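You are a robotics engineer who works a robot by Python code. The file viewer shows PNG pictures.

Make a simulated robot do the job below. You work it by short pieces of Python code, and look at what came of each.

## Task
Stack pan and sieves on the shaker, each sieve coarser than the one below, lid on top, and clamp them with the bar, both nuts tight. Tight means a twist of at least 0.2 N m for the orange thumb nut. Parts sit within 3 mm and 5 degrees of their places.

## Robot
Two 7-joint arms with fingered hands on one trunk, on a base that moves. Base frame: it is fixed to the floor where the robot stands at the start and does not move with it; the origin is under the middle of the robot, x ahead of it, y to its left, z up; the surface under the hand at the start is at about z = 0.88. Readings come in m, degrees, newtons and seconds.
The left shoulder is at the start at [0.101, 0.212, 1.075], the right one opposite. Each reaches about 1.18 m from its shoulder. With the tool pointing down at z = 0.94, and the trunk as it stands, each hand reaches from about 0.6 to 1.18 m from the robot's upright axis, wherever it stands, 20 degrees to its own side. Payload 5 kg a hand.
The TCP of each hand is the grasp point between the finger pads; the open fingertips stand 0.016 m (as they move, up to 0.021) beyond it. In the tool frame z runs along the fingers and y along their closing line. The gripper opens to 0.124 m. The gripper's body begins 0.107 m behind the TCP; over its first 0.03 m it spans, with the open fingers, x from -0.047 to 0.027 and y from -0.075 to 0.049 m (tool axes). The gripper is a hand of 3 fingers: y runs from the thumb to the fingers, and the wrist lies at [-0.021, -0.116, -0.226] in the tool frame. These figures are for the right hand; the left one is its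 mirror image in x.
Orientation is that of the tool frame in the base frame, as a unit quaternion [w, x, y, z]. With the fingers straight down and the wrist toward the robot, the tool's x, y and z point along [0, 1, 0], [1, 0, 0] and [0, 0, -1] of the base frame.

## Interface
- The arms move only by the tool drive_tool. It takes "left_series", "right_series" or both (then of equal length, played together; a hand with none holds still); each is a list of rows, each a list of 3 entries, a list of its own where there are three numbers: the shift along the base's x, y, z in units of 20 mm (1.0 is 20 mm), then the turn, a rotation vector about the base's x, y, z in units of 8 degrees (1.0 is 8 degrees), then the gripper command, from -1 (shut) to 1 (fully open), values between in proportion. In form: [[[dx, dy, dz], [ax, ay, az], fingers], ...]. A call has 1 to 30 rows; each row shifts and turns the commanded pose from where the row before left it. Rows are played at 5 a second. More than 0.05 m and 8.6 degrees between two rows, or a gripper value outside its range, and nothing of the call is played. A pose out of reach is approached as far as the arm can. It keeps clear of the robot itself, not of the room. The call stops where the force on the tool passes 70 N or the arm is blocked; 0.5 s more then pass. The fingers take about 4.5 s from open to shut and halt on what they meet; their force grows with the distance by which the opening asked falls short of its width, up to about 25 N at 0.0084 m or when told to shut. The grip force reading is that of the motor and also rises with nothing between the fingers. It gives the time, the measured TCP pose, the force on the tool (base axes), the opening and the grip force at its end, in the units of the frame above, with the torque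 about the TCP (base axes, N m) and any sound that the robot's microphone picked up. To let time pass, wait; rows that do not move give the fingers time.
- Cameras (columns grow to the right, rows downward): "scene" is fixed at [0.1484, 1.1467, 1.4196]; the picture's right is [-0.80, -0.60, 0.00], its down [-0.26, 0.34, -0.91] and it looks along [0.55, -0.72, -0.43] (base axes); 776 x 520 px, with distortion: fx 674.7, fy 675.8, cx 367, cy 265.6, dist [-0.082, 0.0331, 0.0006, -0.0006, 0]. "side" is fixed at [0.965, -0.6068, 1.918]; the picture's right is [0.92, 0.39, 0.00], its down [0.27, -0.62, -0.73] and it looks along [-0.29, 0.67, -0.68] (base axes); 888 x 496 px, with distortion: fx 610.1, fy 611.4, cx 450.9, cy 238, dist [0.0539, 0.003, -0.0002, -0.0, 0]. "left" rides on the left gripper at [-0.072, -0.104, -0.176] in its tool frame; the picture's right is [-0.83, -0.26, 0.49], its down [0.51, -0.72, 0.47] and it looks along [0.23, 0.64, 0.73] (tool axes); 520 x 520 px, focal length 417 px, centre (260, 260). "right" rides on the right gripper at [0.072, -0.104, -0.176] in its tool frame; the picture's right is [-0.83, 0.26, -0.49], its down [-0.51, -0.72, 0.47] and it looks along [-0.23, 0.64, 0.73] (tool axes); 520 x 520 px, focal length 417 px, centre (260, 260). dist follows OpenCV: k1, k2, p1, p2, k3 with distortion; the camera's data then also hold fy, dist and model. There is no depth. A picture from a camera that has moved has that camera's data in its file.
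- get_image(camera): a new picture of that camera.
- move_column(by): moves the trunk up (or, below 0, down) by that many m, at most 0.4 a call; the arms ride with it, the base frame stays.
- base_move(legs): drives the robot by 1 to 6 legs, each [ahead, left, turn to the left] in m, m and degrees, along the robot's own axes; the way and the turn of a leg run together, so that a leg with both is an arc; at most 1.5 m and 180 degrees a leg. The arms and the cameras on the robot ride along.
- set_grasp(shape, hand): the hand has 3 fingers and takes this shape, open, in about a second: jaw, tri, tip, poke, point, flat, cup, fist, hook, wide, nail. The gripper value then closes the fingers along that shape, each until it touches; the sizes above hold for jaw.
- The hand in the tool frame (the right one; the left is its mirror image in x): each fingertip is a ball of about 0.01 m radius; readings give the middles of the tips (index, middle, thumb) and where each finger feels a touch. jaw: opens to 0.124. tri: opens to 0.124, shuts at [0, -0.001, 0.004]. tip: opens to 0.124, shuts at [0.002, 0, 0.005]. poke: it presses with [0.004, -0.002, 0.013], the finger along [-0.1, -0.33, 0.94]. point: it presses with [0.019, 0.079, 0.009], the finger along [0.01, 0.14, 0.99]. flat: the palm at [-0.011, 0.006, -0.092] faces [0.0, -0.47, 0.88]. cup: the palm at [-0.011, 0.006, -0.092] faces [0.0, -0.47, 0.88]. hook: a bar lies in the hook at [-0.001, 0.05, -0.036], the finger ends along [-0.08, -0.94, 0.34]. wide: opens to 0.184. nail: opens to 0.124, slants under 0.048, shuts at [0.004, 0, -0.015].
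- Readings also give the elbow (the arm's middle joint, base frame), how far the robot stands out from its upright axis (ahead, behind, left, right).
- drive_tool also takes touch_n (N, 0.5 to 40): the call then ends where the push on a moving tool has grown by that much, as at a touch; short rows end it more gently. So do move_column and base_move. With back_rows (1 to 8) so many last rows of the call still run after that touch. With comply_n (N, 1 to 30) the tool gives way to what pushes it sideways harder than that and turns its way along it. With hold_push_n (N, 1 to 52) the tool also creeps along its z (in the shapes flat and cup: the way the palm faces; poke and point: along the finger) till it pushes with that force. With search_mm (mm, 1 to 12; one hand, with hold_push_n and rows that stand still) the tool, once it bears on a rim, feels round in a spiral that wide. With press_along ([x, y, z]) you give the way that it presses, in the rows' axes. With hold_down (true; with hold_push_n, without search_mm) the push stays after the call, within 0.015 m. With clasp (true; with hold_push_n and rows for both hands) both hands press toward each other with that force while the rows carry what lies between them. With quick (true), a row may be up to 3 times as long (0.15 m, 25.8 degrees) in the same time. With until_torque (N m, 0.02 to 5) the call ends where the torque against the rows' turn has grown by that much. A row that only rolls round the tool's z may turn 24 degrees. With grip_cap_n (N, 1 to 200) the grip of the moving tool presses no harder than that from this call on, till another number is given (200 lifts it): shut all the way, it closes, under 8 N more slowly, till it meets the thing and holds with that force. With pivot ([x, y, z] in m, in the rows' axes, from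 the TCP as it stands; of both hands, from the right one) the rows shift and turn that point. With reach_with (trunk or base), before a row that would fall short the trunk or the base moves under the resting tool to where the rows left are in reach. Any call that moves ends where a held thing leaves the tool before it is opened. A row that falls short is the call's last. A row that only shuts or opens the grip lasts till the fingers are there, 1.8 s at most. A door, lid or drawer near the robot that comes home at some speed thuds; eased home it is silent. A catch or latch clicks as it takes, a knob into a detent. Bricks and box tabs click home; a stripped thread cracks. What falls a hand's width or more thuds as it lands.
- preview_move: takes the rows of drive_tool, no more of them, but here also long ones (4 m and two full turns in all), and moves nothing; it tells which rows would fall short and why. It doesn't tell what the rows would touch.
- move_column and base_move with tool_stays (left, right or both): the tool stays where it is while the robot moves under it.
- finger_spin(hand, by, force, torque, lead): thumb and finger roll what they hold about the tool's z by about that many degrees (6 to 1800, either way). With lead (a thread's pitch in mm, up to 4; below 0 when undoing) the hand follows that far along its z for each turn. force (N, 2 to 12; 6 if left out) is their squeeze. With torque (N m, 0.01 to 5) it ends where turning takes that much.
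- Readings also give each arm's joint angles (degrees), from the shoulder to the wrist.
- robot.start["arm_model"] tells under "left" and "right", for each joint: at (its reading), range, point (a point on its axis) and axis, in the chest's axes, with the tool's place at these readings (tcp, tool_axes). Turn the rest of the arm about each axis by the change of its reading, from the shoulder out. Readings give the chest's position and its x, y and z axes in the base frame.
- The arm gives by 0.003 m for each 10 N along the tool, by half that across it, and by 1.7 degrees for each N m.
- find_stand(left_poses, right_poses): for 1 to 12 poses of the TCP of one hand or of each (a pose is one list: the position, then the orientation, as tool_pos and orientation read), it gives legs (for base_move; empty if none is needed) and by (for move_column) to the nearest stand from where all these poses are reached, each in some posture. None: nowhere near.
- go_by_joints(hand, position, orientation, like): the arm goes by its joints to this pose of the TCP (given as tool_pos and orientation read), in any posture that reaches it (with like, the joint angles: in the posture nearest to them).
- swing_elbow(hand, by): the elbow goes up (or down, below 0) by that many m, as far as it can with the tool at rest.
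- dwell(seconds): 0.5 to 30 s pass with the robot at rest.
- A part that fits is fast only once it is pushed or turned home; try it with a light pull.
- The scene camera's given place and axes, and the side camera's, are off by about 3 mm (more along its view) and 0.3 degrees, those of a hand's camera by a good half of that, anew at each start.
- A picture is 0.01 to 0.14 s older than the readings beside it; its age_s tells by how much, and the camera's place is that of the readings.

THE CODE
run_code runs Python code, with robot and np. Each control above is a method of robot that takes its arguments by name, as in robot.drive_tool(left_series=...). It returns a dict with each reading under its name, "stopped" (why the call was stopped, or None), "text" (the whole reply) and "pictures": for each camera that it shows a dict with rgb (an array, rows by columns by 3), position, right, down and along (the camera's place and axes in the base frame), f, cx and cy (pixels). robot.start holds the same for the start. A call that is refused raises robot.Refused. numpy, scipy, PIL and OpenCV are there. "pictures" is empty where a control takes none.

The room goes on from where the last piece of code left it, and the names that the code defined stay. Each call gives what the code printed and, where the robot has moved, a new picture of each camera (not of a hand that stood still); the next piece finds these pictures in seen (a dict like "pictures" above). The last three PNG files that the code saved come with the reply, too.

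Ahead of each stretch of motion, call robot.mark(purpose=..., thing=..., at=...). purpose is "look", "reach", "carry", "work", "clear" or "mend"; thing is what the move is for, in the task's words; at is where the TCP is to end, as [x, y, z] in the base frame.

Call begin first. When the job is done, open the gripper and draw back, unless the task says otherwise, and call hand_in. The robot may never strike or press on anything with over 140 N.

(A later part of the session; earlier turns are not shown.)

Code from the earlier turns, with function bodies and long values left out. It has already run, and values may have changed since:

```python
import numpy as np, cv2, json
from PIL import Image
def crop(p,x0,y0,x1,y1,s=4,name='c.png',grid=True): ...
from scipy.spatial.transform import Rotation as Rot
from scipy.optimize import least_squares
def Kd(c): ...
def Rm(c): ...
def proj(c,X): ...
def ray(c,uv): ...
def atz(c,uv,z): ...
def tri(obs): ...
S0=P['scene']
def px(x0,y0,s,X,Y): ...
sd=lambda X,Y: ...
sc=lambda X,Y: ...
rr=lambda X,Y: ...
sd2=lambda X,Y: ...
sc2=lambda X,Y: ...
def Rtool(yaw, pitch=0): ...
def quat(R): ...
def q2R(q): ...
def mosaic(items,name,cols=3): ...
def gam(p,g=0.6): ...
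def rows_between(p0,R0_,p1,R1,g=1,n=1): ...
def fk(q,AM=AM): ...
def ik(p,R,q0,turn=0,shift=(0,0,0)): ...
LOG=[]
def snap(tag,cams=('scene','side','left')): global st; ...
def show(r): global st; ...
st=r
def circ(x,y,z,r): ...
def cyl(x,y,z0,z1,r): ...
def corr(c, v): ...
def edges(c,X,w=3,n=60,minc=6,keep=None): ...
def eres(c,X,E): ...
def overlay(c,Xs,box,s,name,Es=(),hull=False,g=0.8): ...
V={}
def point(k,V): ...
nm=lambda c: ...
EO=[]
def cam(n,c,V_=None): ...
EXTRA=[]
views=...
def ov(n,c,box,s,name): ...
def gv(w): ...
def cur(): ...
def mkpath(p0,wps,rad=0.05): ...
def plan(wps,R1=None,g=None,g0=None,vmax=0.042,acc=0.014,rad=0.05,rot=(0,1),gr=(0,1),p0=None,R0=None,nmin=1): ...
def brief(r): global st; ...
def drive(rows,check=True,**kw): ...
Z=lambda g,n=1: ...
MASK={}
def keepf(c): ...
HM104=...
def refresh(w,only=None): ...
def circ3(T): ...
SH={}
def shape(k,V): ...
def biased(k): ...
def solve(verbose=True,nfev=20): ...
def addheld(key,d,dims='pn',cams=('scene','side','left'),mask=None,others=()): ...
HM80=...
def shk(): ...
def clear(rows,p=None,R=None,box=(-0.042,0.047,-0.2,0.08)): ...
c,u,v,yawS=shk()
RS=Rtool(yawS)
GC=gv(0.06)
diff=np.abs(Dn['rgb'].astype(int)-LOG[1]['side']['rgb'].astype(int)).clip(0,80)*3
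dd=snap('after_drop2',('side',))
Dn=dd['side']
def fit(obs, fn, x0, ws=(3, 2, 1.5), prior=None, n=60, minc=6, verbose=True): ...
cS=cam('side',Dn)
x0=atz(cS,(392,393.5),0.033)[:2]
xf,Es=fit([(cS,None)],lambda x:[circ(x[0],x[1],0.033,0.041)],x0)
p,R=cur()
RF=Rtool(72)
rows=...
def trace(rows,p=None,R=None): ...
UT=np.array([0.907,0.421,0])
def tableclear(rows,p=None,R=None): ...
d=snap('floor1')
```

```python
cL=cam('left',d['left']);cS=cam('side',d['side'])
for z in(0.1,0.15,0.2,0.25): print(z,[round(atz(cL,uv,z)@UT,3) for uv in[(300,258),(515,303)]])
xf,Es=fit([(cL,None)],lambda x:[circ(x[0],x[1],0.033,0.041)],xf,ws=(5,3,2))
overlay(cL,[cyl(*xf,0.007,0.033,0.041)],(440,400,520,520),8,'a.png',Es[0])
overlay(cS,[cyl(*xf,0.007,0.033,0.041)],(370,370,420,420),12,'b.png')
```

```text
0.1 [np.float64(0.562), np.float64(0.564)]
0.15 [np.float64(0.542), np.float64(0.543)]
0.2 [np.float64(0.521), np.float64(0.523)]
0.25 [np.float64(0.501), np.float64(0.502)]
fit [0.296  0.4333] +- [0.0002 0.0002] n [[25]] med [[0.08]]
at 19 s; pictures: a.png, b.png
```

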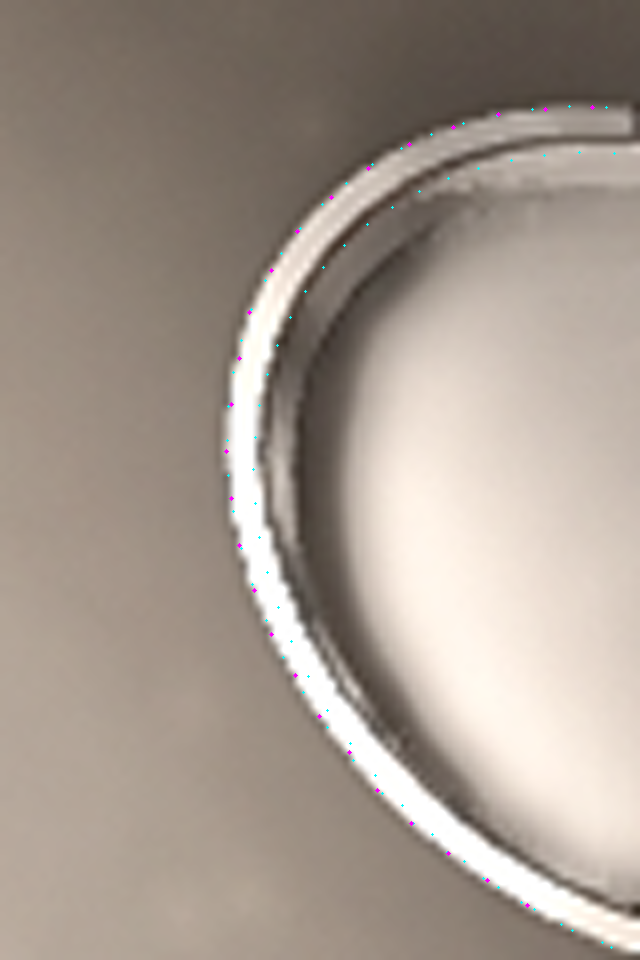

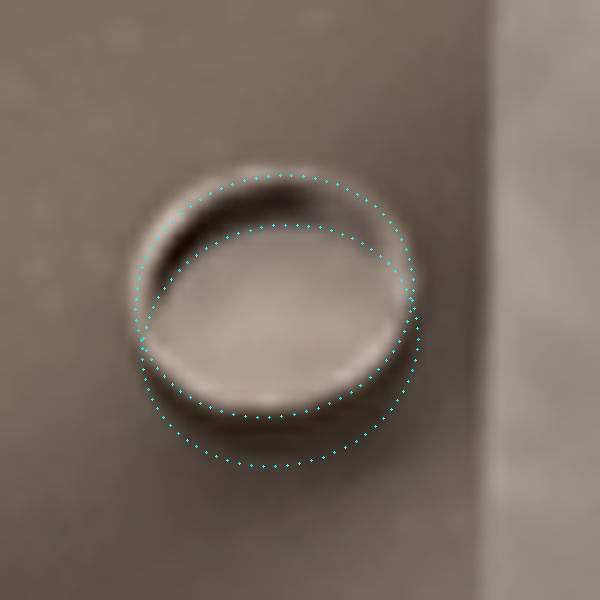

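```python
RF=Rtool(80)
pg=np.r_[0.2957,0.4337,0.025]-RF@np.array([0.002,0,0])
rows=plan([pg+[0,0,0.13],pg+[0,0,0.045]],RF,g=gv(0.104),g0=gv(0.11),rad=0.06,vmax=0.035,acc=0.012)
print(tableclear(rows))
drive(rows);d=snap('floor2')
cL=cam('left',d['left']);MASK[id(d['left'])]=[HM104]
xf,Es=fit([(cL,keepf(d['left']))],lambda x:[cyl(x[0],x[1],x[2]-0.026,x[2],0.041),circ(x[0],x[1],x[2],0.041)],np.r_[xf[:2],0.033],ws=(4,2,2),prior=[.01,.01,.002])
overlay(cL,[cyl(*xf[:2],xf[2]-0.026,xf[2],0.041)],(220,280,400,470),5,'a.png',Es[0])
```

```text
0.021721293737661518
t 21.9 p [0.2986, 0.4332, 0.0691] yaw 79.9 z [ 0.004 -0.002 -1.   ] F [0.9, -0.6, 0.3] T [0.0, -0.01, 0.0] w 0.1039 f 0.0 stopped None
  tips [[-0.0083, 0.0611, 0.0047], [0.0157, 0.0621, 0.0053], [0.0009, -0.0629, 0.0041]] q [9.6, 11.4, 11.1, 65.6, -31.4, -45.3, 114.5] el [-0.0149, 0.2798, 0.6433]
  > left joints allow a turn about the tool's z of: [50.0, -160.0]
fit [0.2952 0.4342 0.0338] +- [0.0001 0.0003 0.0005] n [[36, 35]] med [[0.15, 0.25]]
at 22 s; pictures: scene, left, side, a.png
```

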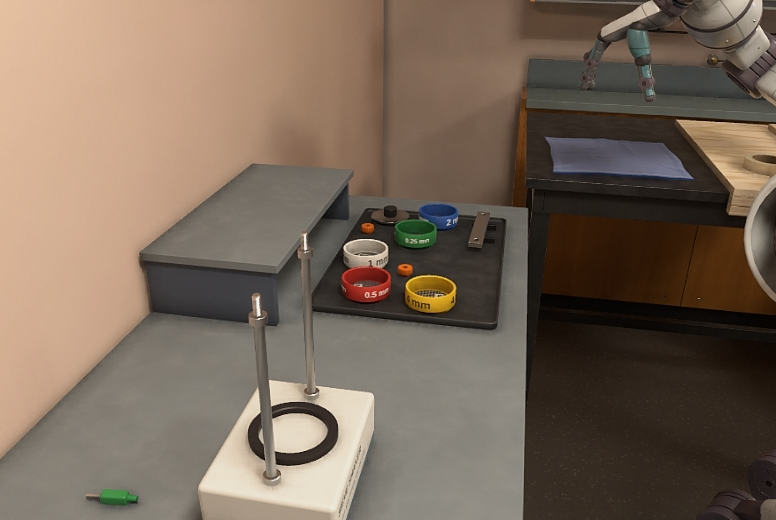

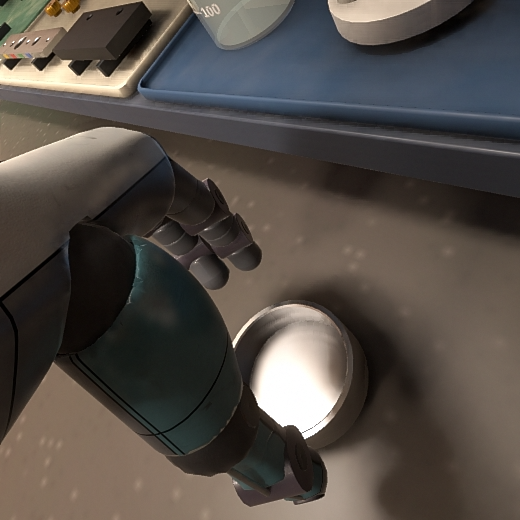

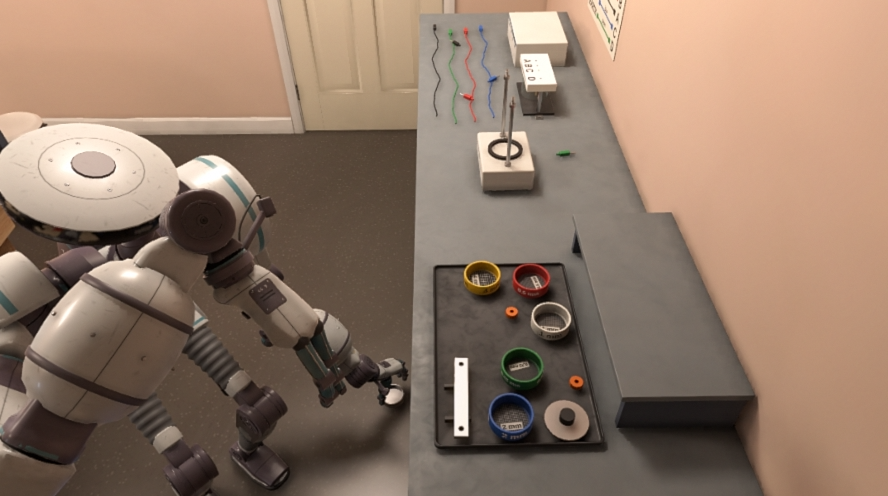

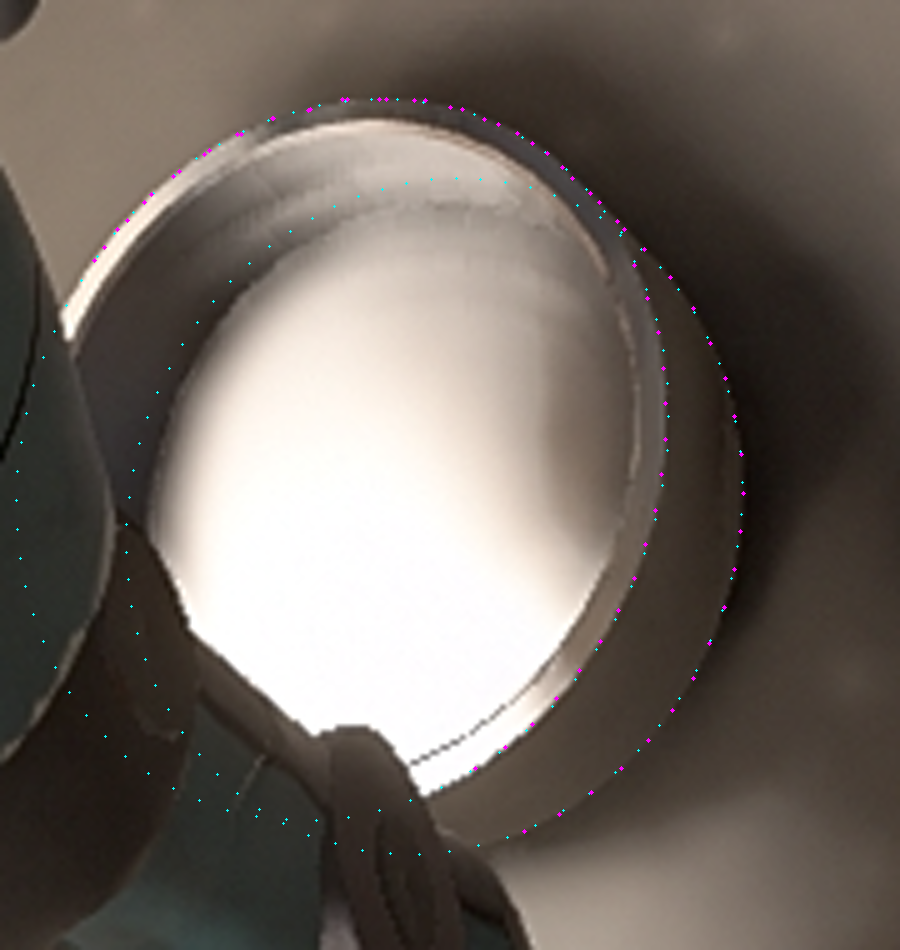

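```python
pg=np.r_[xf[:2],0.026]-RF@np.array([0.002,0,0])
rows=plan([pg],RF,g=gv(0.104),acc=0.008)+Z(gv(0.104))+Z(GC,2)
drive(rows,grip_cap_n=15);d0=snap('floor_grip')
def toolcam(d):
    c=corr(d['left'],V['c_left']);q=dict(c)
    if 'TC' in globals():
        q['position'],(q['right'],q['down'],q['along'])=TC[0],TC[1];return corr(q,V['c_left'])
    q['position']=d['R'].T@(c['position']-d['p'])
    for k in('right','down','along'): q[k]=d['R'].T@c[k]
    return q
TC=(np.mean([l['R'].T@(l['left']['position']-l['p']) for l in LOG if 'left' in l],0),np.mean([Rm(l['left'])@l['R'] for l in LOG if 'left' in l],0));print(TC)
def heldshape(x):
    Rr=Rot.from_rotvec([x[3],x[4],0]).as_matrix();o=np.array(x[:3])
    return [cyl(0,0,-0.013,0.013,0.041)@Rr.T+o,circ(0,0,-0.0127,0.0408)@Rr.T+o]
def inhand(d,name=None,x0=None):
    c=toolcam(d);MASK[id(d['left'])]=[HM80]
    cxy,_=circ3(d['tips'])
    x,Es=fit([(c,keepf(d['left']))],heldshape,[cxy[0],cxy[1],0.005,0,0] if x0 is None else x0,ws=(5,3,2,1.5),prior=[.003,.0005,.004,.05,.05],n=90,minc=3)
    print('   tips centre',cxy,'tilt deg',np.degrees(x[3:]))
    if name: overlay(c,heldshape(x),(200,250,380,450),4,name,Es[0])
    return x
inhand(d0,'a.png')
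p,R=cur()
drive(plan([p+[0,0,0.015]],RF,g=GC,acc=0.006),check=False);d1=snap('floor_lift');inhand(d1,'b.png')
brief(robot.dwell(seconds=3));d2=snap('floor_lift2');inhand(d2,'c.png')
```

```text
t 24.6 p [0.2961, 0.4333, 0.026] yaw 79.9 z [ 0.     0.004 -1.   ] F [0.2, -0.2, -0.2] T [0.01, -0.03, 0.0] w 0.0742 f 15.3 stopped None
  tips [[-0.0088, 0.0456, 0.0046], [0.0158, 0.0463, 0.0042], [0.0002, -0.0485, 0.0034]] q [14.9, 13.4, 5.9, 53.5, -35.0, -41.7, 123.3] el [0.0288, 0.2826, 0.6345]
  > left_mean force: [-0.17, -0.02, 0.18]
  > left_touch: [[-0.0082, 0.0401, 0.005], [0.0126, 0.0382, 0.0043], [-0.0007, -0.0411, 0.0039]]
  > left joints allow a turn about the tool's z of: [70.0, -110.0]
(array([-0.0734, -0.1046, -0.1773]), array([[-0.8303, -0.2619,  0.4919],
       [ 0.5069, -0.7217,  0.4714],
       [ 0.2315,  0.6408,  0.732 ]]))
fit [ 0.0037 -0.0007  0.0046  0.0053  0.0081] +- [0.0002 0.0004 0.0009 0.0114 0.0124] n [[29, 24]] med [[0.58, 0.4]]
   tips centre [ 0.0048 -0.0006] tilt deg [0.3041 0.4645]
t 25.6 p [0.2963, 0.4335, 0.0408] yaw 80.0 z [-0.002  0.004 -1.   ] F [0.5, 0.5, -0.7] T [-0.03, 0.01, 0.03] w 0.0734 f 15.4 stopped None
  tips [[-0.0078, 0.0463, 0.0047], [0.016, 0.0453, 0.0057], [-0.0009, -0.0495, 0.004]] q [12.8, 13.5, 6.4, 58.0, -33.0, -43.6, 121.0] el [0.0136, 0.2885, 0.6388]
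  > left_touch: [[-0.0078, 0.039, 0.0056], [0.0141, 0.0375, 0.0053], [-0.0013, -0.0407, 0.0037]]
  > left joints allow a turn about the tool's z of: [50.0, -130.0]
fit [ 0.0025 -0.0011  0.0066  0.0591  0.0258] +- [0.0002 0.0005 0.0009 0.0088 0.0091] n [[24, 31]] med [[0.69, 0.21]]
   tips centre [ 0.0021 -0.0011] tilt deg [3.3865 1.4755]
t 28.6 p [0.2963, 0.4336, 0.0409] yaw 79.9 z [ 0.     0.004 -1.   ] F [-0.5, 0.0, -1.2] T [0.01, 0.05, -0.01] w 0.0735 f 14.8 stopped None
  tips [[-0.0078, 0.0463, 0.0047], [0.0151, 0.0448, 0.0047], [0.0007, -0.0498, 0.0034]] q [12.8, 13.5, 6.4, 58.0, -33.0, -43.6, 121.0] el [0.0136, 0.2885, 0.6388]
  > left_mean force: [0.17, -0.04, -0.68]
  > left_touch: [[-0.0086, 0.0386, 0.0054], [0.0125, 0.0384, 0.0049], [-0.0009, -0.0405, 0.0039]]
fit [ 0.0006 -0.001   0.0035  0.0196 -0.0029] +- [0.0001 0.0004 0.0008 0.0078 0.0073] n [[34, 32]] med [[0.22, 0.12]]
   tips centre [ 0.0006 -0.0014] tilt deg [ 1.1203 -0.1634]
at 29 s; pictures: scene, left, side, a.png, b.png, c.png
```

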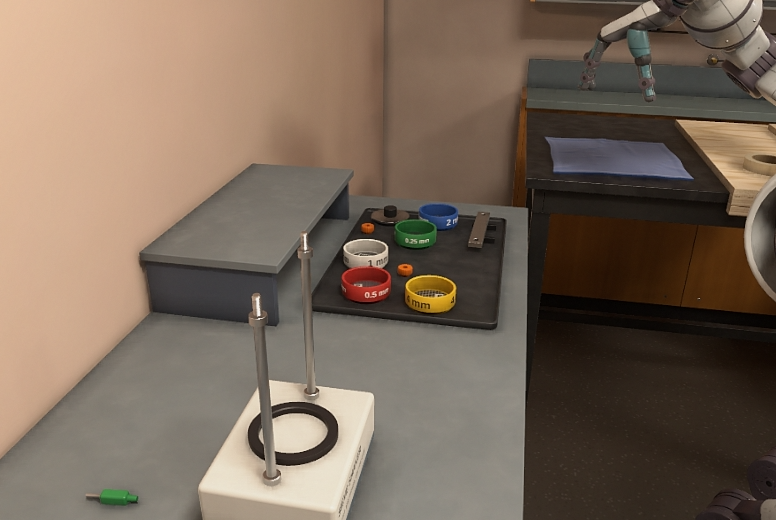

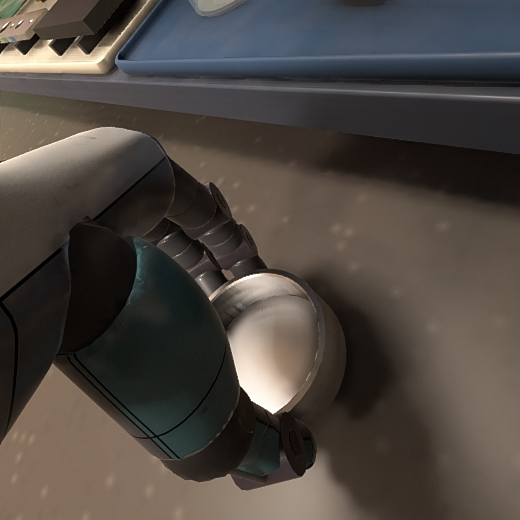

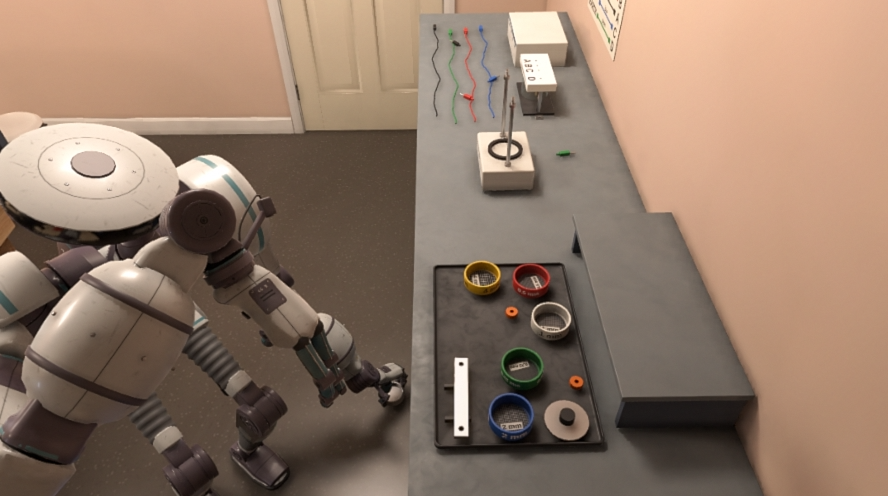

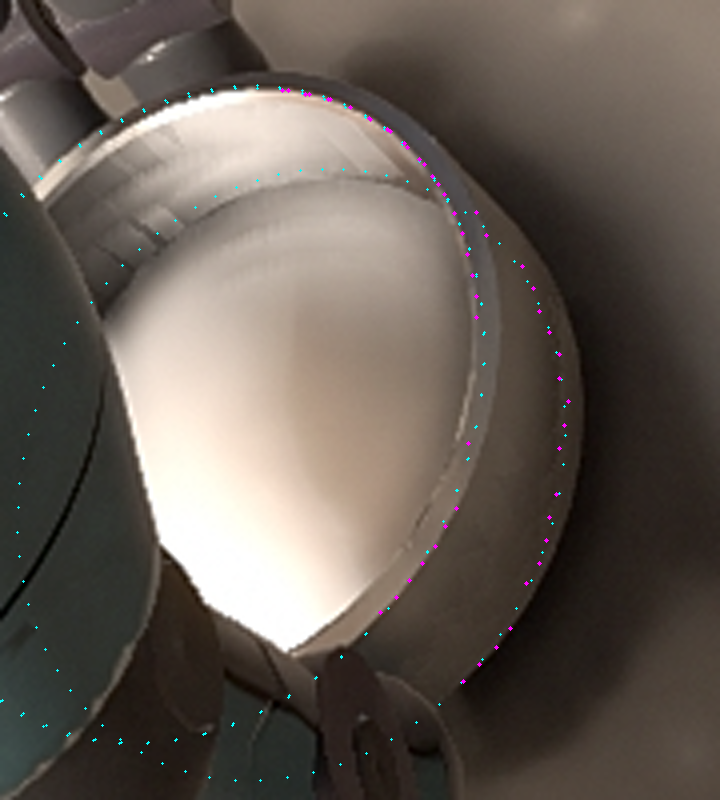

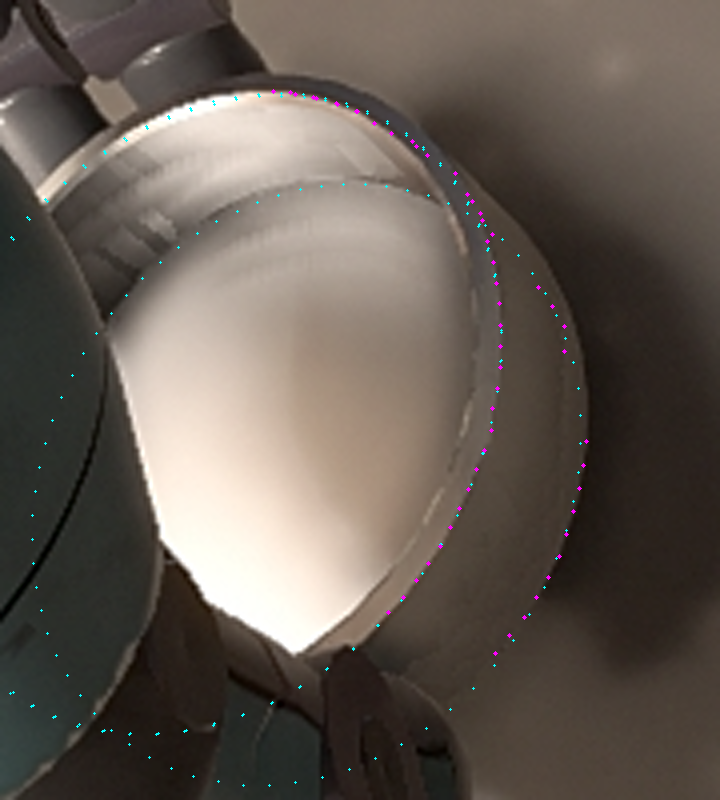

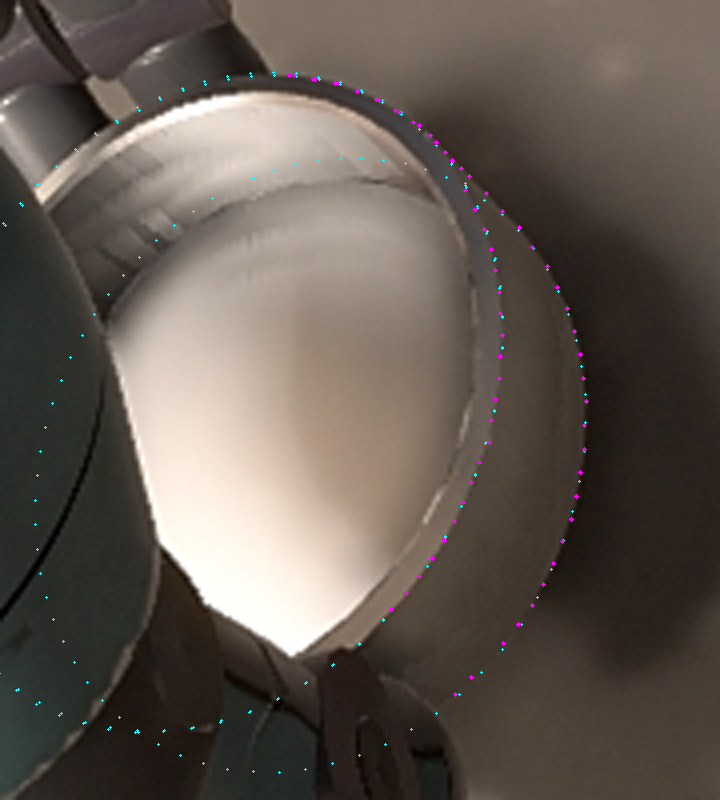

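```python
p,R=cur()
rows=plan([p+[0,0,0.12],[0.14,0.67,0.62],[0.135,0.70,0.86]],Rtool(72),g=GC,rad=[0.08,0.15],vmax=0.034,acc=0.009)
print(len(rows),tableclear(rows))
drive(rows);d=snap('up1');inhand(d,'a.png',[0.0006,-0.001,0.0035,0.02,0])
```

```text
30 0.023304066915196153
t 35.1 p [0.1345, 0.6991, 0.8603] yaw 72.2 z [-0.001 -0.006 -1.   ] F [-0.1, 0.0, -1.1] T [0.0, 0.0, 0.01] w 0.0735 f 14.9 stopped None
  tips [[-0.0078, 0.0463, 0.0047], [0.0151, 0.0448, 0.0047], [-0.0015, -0.0492, 0.0039]] q [-49.4, 7.7, 93.5, 128.2, 63.3, -69.6, 47.6] el [-0.2891, 0.3605, 1.0474]
  > left_touch: [[-0.0072, 0.0386, 0.0048], [0.0132, 0.0386, 0.0045], [-0.0013, -0.0412, 0.0036]]
  > left joints allow a turn about the tool's z of: [200.0, -110.0]
fit [ 0.0003 -0.0008  0.0037  0.0121  0.0014] +- [0.0001 0.0004 0.0008 0.007  0.0058] n [[34, 32]] med [[0.19, 0.19]]
   tips centre [ 0.0006 -0.0011] tilt deg [0.6911 0.0774]
at 35 s; pictures: scene, left, side, a.png
```

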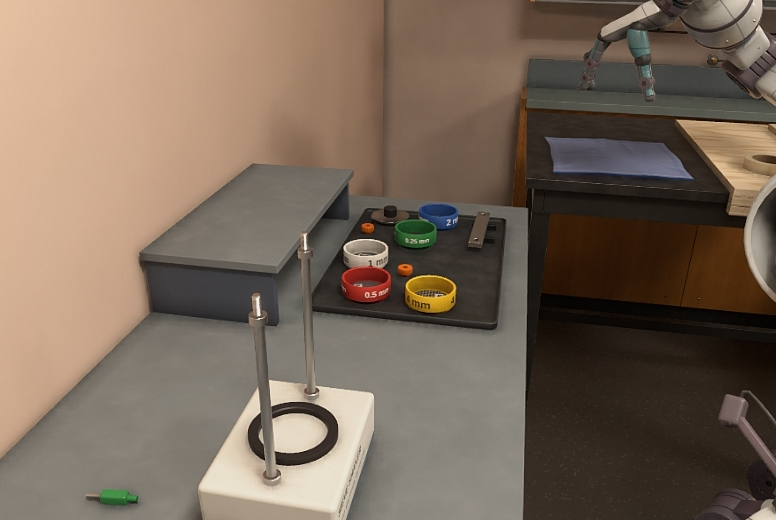

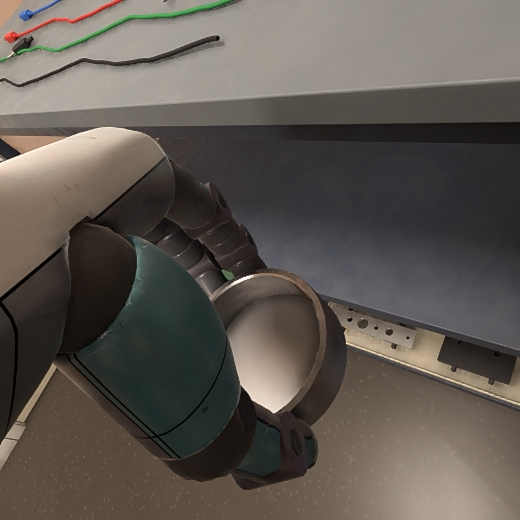

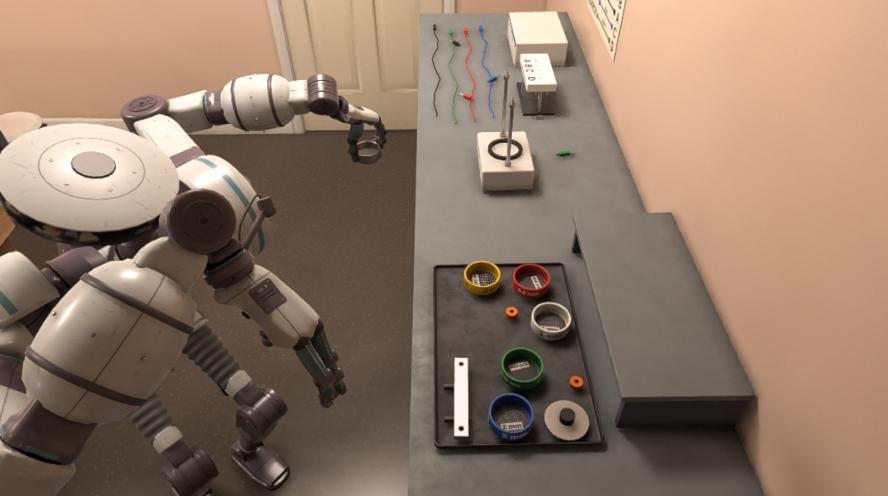

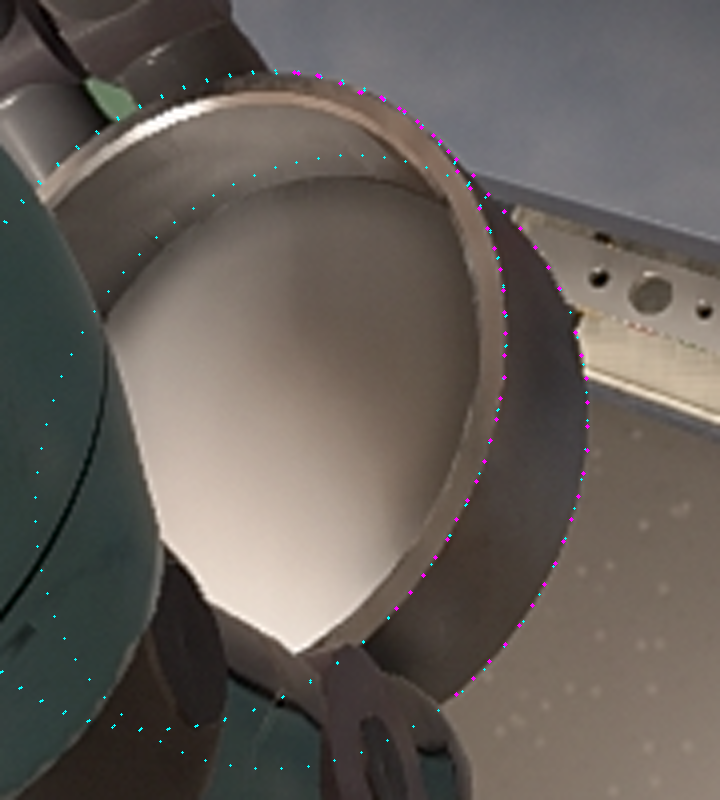

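```python
p,R=cur();off=np.array([0.0005,-0.001,0])
tgt=np.r_[c,0.976]-RS@off
rows=plan([[0.15,0.71,1.035],tgt-0.15*u+[0,0,0.055],tgt+[0,0,0.03]],RS,g=GC,rad=[0.1,0.07],rot=(0.15,0.72),vmax=0.032,acc=0.008)
print(len(rows),clear(rows),tableclear(rows));assert clear(rows)>0.011 and tableclear(rows)>0.03
robot.mark(purpose='carry',thing='pan',at=tgt.tolist())
drive(rows);d=snap('pan_hover');xh=inhand(d,'a.png',[0.0006,-0.001,0.0035,0.01,0])
```

```text
22 0.014306867242924829 0.04575649937025983
t 40.0 p [0.5558, 0.7377, 1.0071] yaw 25.2 z [ 0.003  0.005 -1.   ] F [-0.1, -0.5, -0.5] T [-0.01, -0.01, 0.02] w 0.0734 f 15.0 stopped None
  tips [[-0.0078, 0.0463, 0.0047], [0.0159, 0.0451, 0.0047], [-0.0015, -0.0492, 0.0039]] q [-44.1, 60.1, 106.1, 95.5, 77.6, -78.5, 14.6] el [0.0506, 0.6043, 1.0546]
  > left_touch: [[-0.0081, 0.0392, 0.0046], [0.0125, 0.0388, 0.005], [-0.0011, -0.0411, 0.0044]]
  > left joints allow a turn about the tool's z of: [100.0, -80.0]
fit [ 0.0003 -0.0008  0.0041  0.0241 -0.011 ] +- [0.0001 0.0004 0.0008 0.0081 0.0065] n [[35, 33]] med [[0.27, 0.23]]
   tips centre [ 0.0017 -0.001 ] tilt deg [ 1.3834 -0.6275]
at 40 s; pictures: scene, left, side, a.png
```

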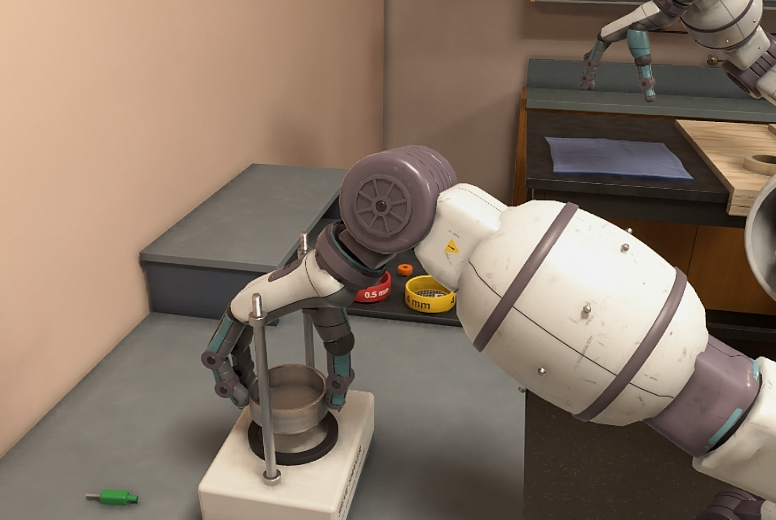

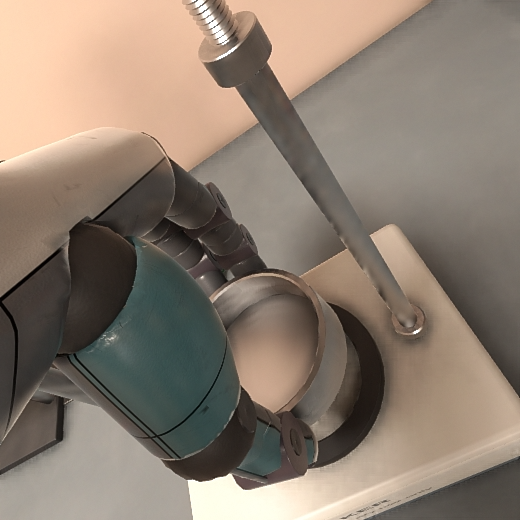

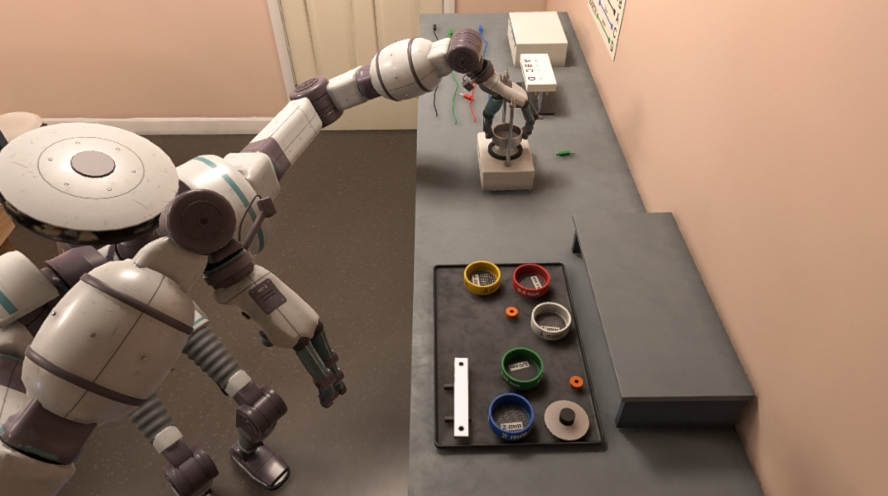

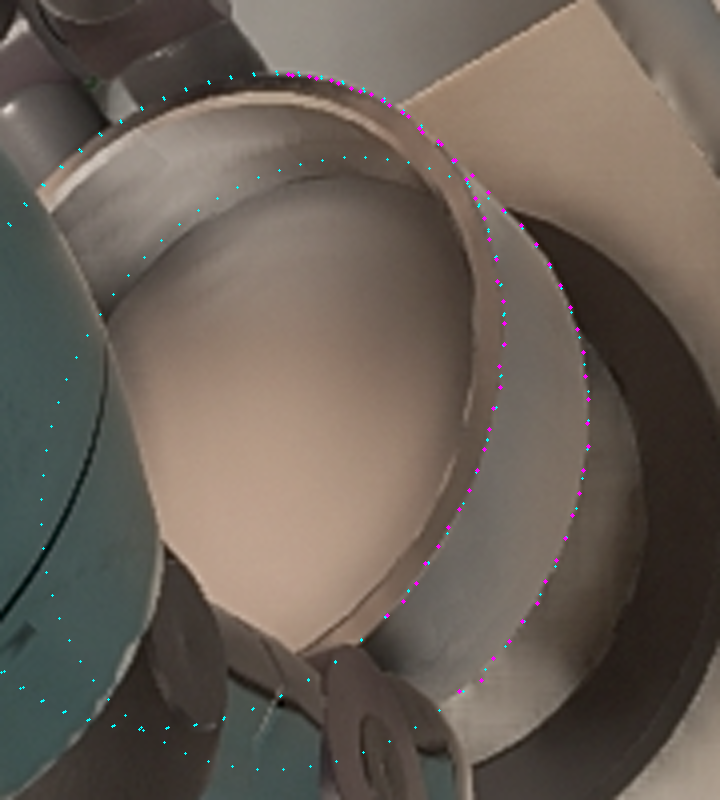

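```python
dH=d
V['col']=np.array([0.008,0.009]);V['foot']=np.array([0.009])
SH['colN']=lambda W:cyl(*W['rodN'],W['rodz'][1]-W['col'][0],W['rodz'][1],W['col'][1])
SH['colF']=lambda W:cyl(*W['rodF'],W['rodz'][1]-W['col'][0],W['rodz'][1],W['col'][1])
SH['footN']=lambda W:cyl(*W['rodN'],W['ring'][0],W['rodz'][0],W['foot'][0])
SH['footF']=lambda W:cyl(*W['rodF'],W['ring'][0],W['rodz'][0],W['foot'][0])
X=d['p']+d['R']@xh[:3];V['pan_hov']=X.copy();SH['pan_hov']=lambda W:cyl(*W['pan_hov'][:2],W['pan_hov'][2]-0.013,W['pan_hov'][2]+0.013,0.041)
ks=['colN','colF','footN','footF','pan_hov','ring']
overlay(cam('left',d['left']),[shape(k,V) for k in ks],(170,0,450,480),2.5,'a.png')
overlay(cam('scene',d['scene']),[shape(k,V) for k in ks],(230,280,360,500),5,'b.png')
overlay(cam('side',d['side']),[shape(k,V) for k in ks],(475,90,540,175),10,'c.png')
```

```text
at 40 s; pictures: a.png, b.png, c.png
```

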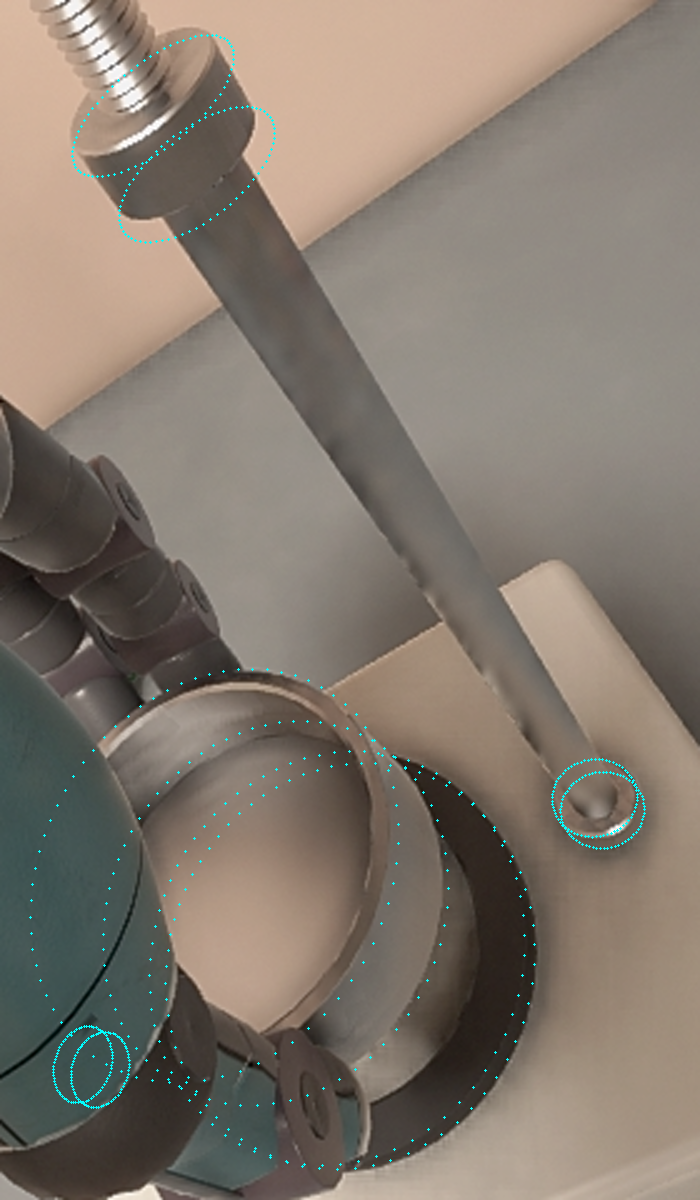

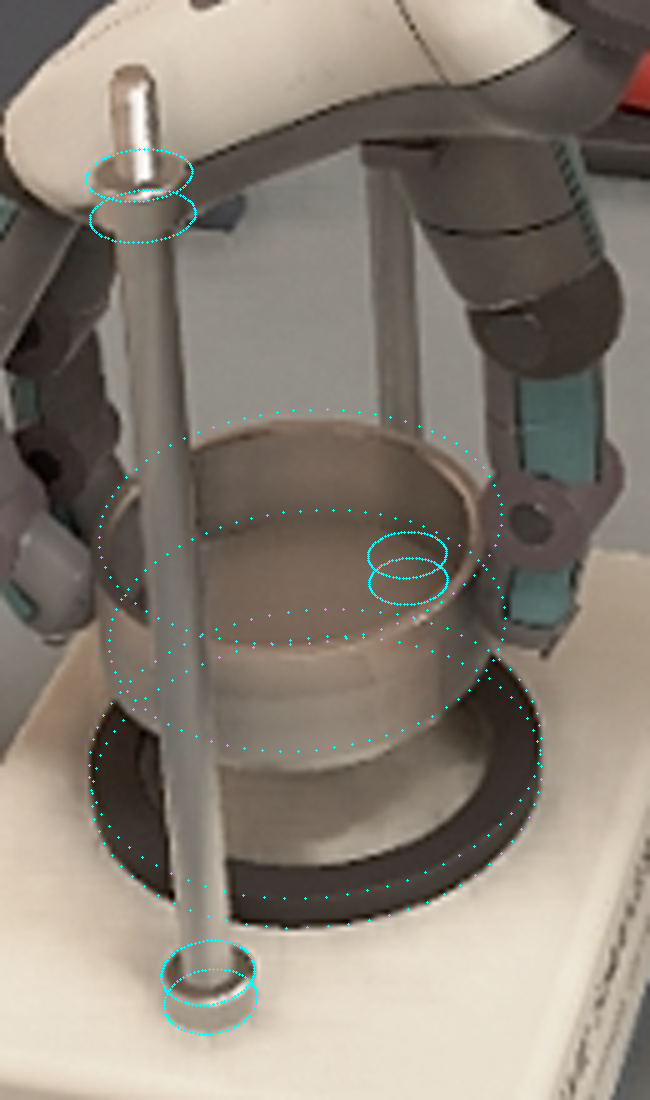

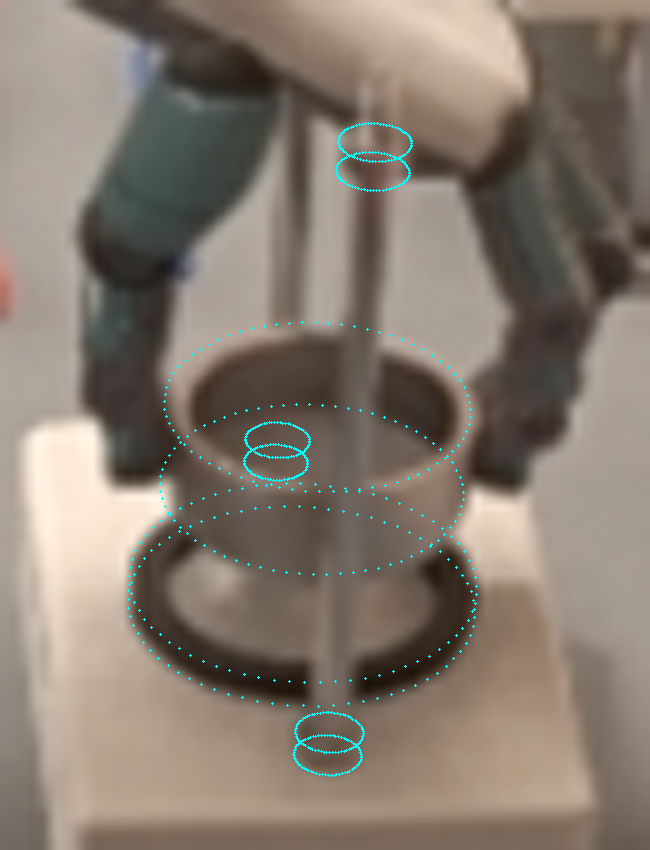

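```python
for l in LOG:
    if 'left' in l:
        Rr=Rm(l['left'])@l['R'];U,_,Vt=np.linalg.svd(Rr.T@TC[1])
        print(l['tag'],l['R'].T@(l['left']['position']-l['p']),np.degrees(Rot.from_matrix(U@Vt).as_rotvec()))
# loosen the first touch tie; add this hover
EXTRA.clear()
def hand(d,W=None):
    # tool pose from the hand camera's given pose and its nominal mount
    U,_,Vt=np.linalg.svd(Rm(d['left']).T@TC[1]);R=U@Vt
    return d['left']['position']-R@np.array([-0.072,-0.104,-0.176]),R
for l in LOG:
    if 'left' in l: print(l['tag'],hand(l)[0]-l['p'])
```

```text
start [-0.0723 -0.1042 -0.1778] [-0.0121  0.0139 -0.0544]
base [-0.0747 -0.1033 -0.1765] [-0.0068  0.2     0.0295]
pan_above [-0.0754 -0.1038 -0.1778] [0.0632 0.0802 0.0209]
pan_grip [-0.0742 -0.1055 -0.1791] [0.0297 0.2074 0.0062]
pan_hover [-0.0729 -0.1032 -0.1762] [ 0.03   -0.1683 -0.0587]
after_drop [-0.073  -0.1031 -0.1762] [ 0.0264 -0.1712 -0.0505]
floor1 [-0.0731 -0.1067 -0.1775] [-0.0543 -0.1776  0.1692]
floor2 [-0.0723 -0.1062 -0.1776] [-0.0219  0.0304 -0.0061]
floor_grip [-0.073  -0.1054 -0.1771] [-0.0541 -0.0148 -0.0561]
floor_lift [-0.0723 -0.1057 -0.1775] [ 0.0641 -0.0187 -0.023 ]
floor_lift2 [-0.0728 -0.1056 -0.1773] [ 0.0743  0.077  -0.1096]
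up1 [-0.0723 -0.1031 -0.1778] [-0.0335 -0.0086 -0.0538]
pan_hover [-0.0728 -0.1036 -0.1778] [ 0.1217  0.0033 -0.1799]
start [-0.0002 -0.0002  0.0018]
base [ 0.0001 -0.0022  0.0008]
pan_above [ 0.0005 -0.0032  0.0018]
pan_grip [-0.0014 -0.0017  0.0033]
pan_hover [ 0.0011 -0.001  -0.0001]
after_drop [ 0.0013 -0.001  -0.0001]
floor1 [ 0.0011 -0.0028  0.0014]
floor2 [-0.0002 -0.0021  0.0017]
floor_grip [ 0.0007 -0.0015  0.0012]
floor_lift [ 0.     -0.002   0.0013]
floor_lift2 [ 0.     -0.002   0.0013]
up1 [0.0005 0.0009 0.0019]
pan_hover [-0.     -0.0006  0.0015]
at 40 s; pictures: none, as the robot has not moved
```

```python
def hand(d):
    U,_,Vt=np.linalg.svd(Rm(d['left']).T@TC[1]);R=U@Vt
    return d['left']['position']-R@TC[0],R
hp,hR=hand(dH);V['pan_hov']=hp+hR@xh[:3];print(V['pan_hov'])
V['col']=np.array([0.006,0.009])
KEEP={}
def refresh(w,only=None):
    EO[:]=[e for e in EO if only is not None and e[1] is not only]
    for n,c,ks in views:
        if only is not None and c is not only: continue
        for k in ks:
            k1=keepf(c);k2=KEEP.get((id(c),k))
            kp=lambda p,nn:(k1 is None or k1(p,nn)) and (k2 is None or k2(p,nn))
            E=edges(cam(n,c),shape(k,V),w=w,n=40 if k2 is None else 70,keep=kp)
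            if len(E)>3: EO.append((n,c,k,E))
Lh,Sh,Dh=dH['left'],dH['scene'],dH['side']
views.append(('left',Lh,['colN','ring','pan_hov']));views.append(('scene',Sh,['pan_hov']));views.append(('side',Dh,['pan_hov']))
KEEP[(id(Lh),'ring')]=lambda p,n:(p[0]>338 and p[1]>305) or (p[1]>455 and p[0]>322)
KEEP[(id(Lh),'colN')]=lambda p,n:abs(n@np.array([0.5,0.866]))<0.9
KEEP[(id(Sh),'pan_hov')]=lambda p,n:(272<p[0]<322 and p[1]<385 and not 302<p[0]<316) or (274<p[0]<326 and p[1]>405) or (p[0]<258 and p[1]>408)
KEEP[(id(Dh),'pan_hov')]=lambda p,n:abs(n[0])>0.6
views[0][2].extend(['colN','colF']);KEEP[(id(S0),'colN')]=KEEP[(id(S0),'colF')]=lambda p,n:abs(n[0])>0.5
EXTRA.append(lambda W,C:(np.linalg.norm(W['rodN']-W['rodF'])-np.linalg.norm(W['holeL']-W['holeR']))/0.0002)
for cc in(Lh,Sh,Dh,S0): refresh(3,cc)
solve(False);refresh(2);solve()
ov('left',Lh,(170,0,450,480),2.5,'a.png');ov('scene',Sh,(230,350,360,480),7,'b.png');ov('side',Dh,(475,110,540,175),10,'c.png')
c,u,v,yawS=shk();print(c,yawS,'pan - seat',V['pan_hov'][:2]-c)
```

```text
[0.5549 0.7386 1.0032]
c_scene [ 0.0007 -0.      0.0006 -0.0029 -0.0002  0.0026] +- [0.0013 0.0013 0.0018 0.0008 0.001  0.0011]
c_side [ 0.0008  0.0012 -0.0037 -0.      0.0021  0.0019] +- [0.0019 0.0019 0.002  0.0014 0.0014 0.0014]
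c_left [-0.      0.0014  0.0056 -0.0005  0.003   0.0021] +- [0.001  0.0009 0.0012 0.0013 0.0011 0.001 ]
c_right [ 0.0031 -0.0005  0.      0.0011  0.0042  0.0001] +- [0.0011 0.0011 0.0014 0.0017 0.0017 0.0014]
green [0.8159 0.1036] +- [0.0011 0.0009]
blue [ 0.8297 -0.0052] +- [0.0011 0.001 ]
white [0.8346 0.2422] +- [0.0011 0.001 ]
red [0.7611 0.3379] +- [0.0011 0.0009]
yellow [0.6557 0.3032] +- [0.001  0.0009]
pan [0.6691 0.1633] +- [0.001  0.0009]
nutA [0.7495 0.2382] +- [0.001  0.0009]
nutB [0.9224 0.1196] +- [0.0011 0.001 ]
knob [0.9258 0.0346] +- [0.0012 0.001 ]
holeL [0.7018 0.0646] +- [0.0011 0.0009]
holeR [ 0.7552 -0.0648] +- [0.0011 0.001 ]
sv [0.8938 0.9198 0.041 ] +- [0.0014 0.0014 0.0002]
nut [0.8926 0.903  0.0128] +- [0.0014 0.0014 0.0002]
lid [0.897  0.8981 0.0407] +- [0.0014 0.0015 0.0002]
kn [0.9152 0.0137] +- [0.0015 0.0001]
barz [0.9095] +- [0.0015]
pn [0.8939 0.9197 0.0411] +- [0.0014 0.0014 0.0002]
rodN [0.5847 0.6755] +- [0.001 0.001]
rodF [0.525  0.8021] +- [0.0011 0.0011]
rodz [0.9587 1.1365 1.1558] +- [0.0015 0.0013 0.0013]
ring [0.9514 0.9588 0.0479 0.037 ] +- [0.0015 0.0015 0.0002 0.02  ]
n_139699137366400 [ 0.0001  0.0001 -0.0001 -0.0001  0.0001 -0.0004]
n_139698860850624 [ 0.0002  0.0002 -0.0004 -0.0002  0.0008 -0.    ]
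n_139698860850688 [ 0.0002 -0.0002  0.0001  0.0003  0.0006  0.0004]
n_139699137340544 [ 0.0002  0.     -0.0001 -0.0001  0.0006  0.0001]
n_139698869088896 [-0.0004  0.0002  0.     -0.0001 -0.0006  0.0003]
bias [-0.0077 -0.0297  0.0165 -0.0269] +- [0.1047 0.1119 0.1941 0.1579]
pan_h [0.6721 0.1639] +- [0.001  0.0009]
n_139698869088704 [-0.0002 -0.0003  0.0003  0.0002 -0.0001 -0.0003]
col [0.0072 0.008 ] +- [0.0003 0.0001]
foot [0.009] +- [0.02]
pan_hov [0.5567 0.7401 1.0005] +- [0.0011 0.001  0.0015]
n_139698869160448 [ 0.0001 -0.      0.0003  0.0001 -0.0002  0.0002]
cost 125.85912403543941
[0.5549 0.7388] 25.19847037992876 pan - seat [0.0018 0.0013]
at 40 s; pictures: a.png, b.png, c.png
```

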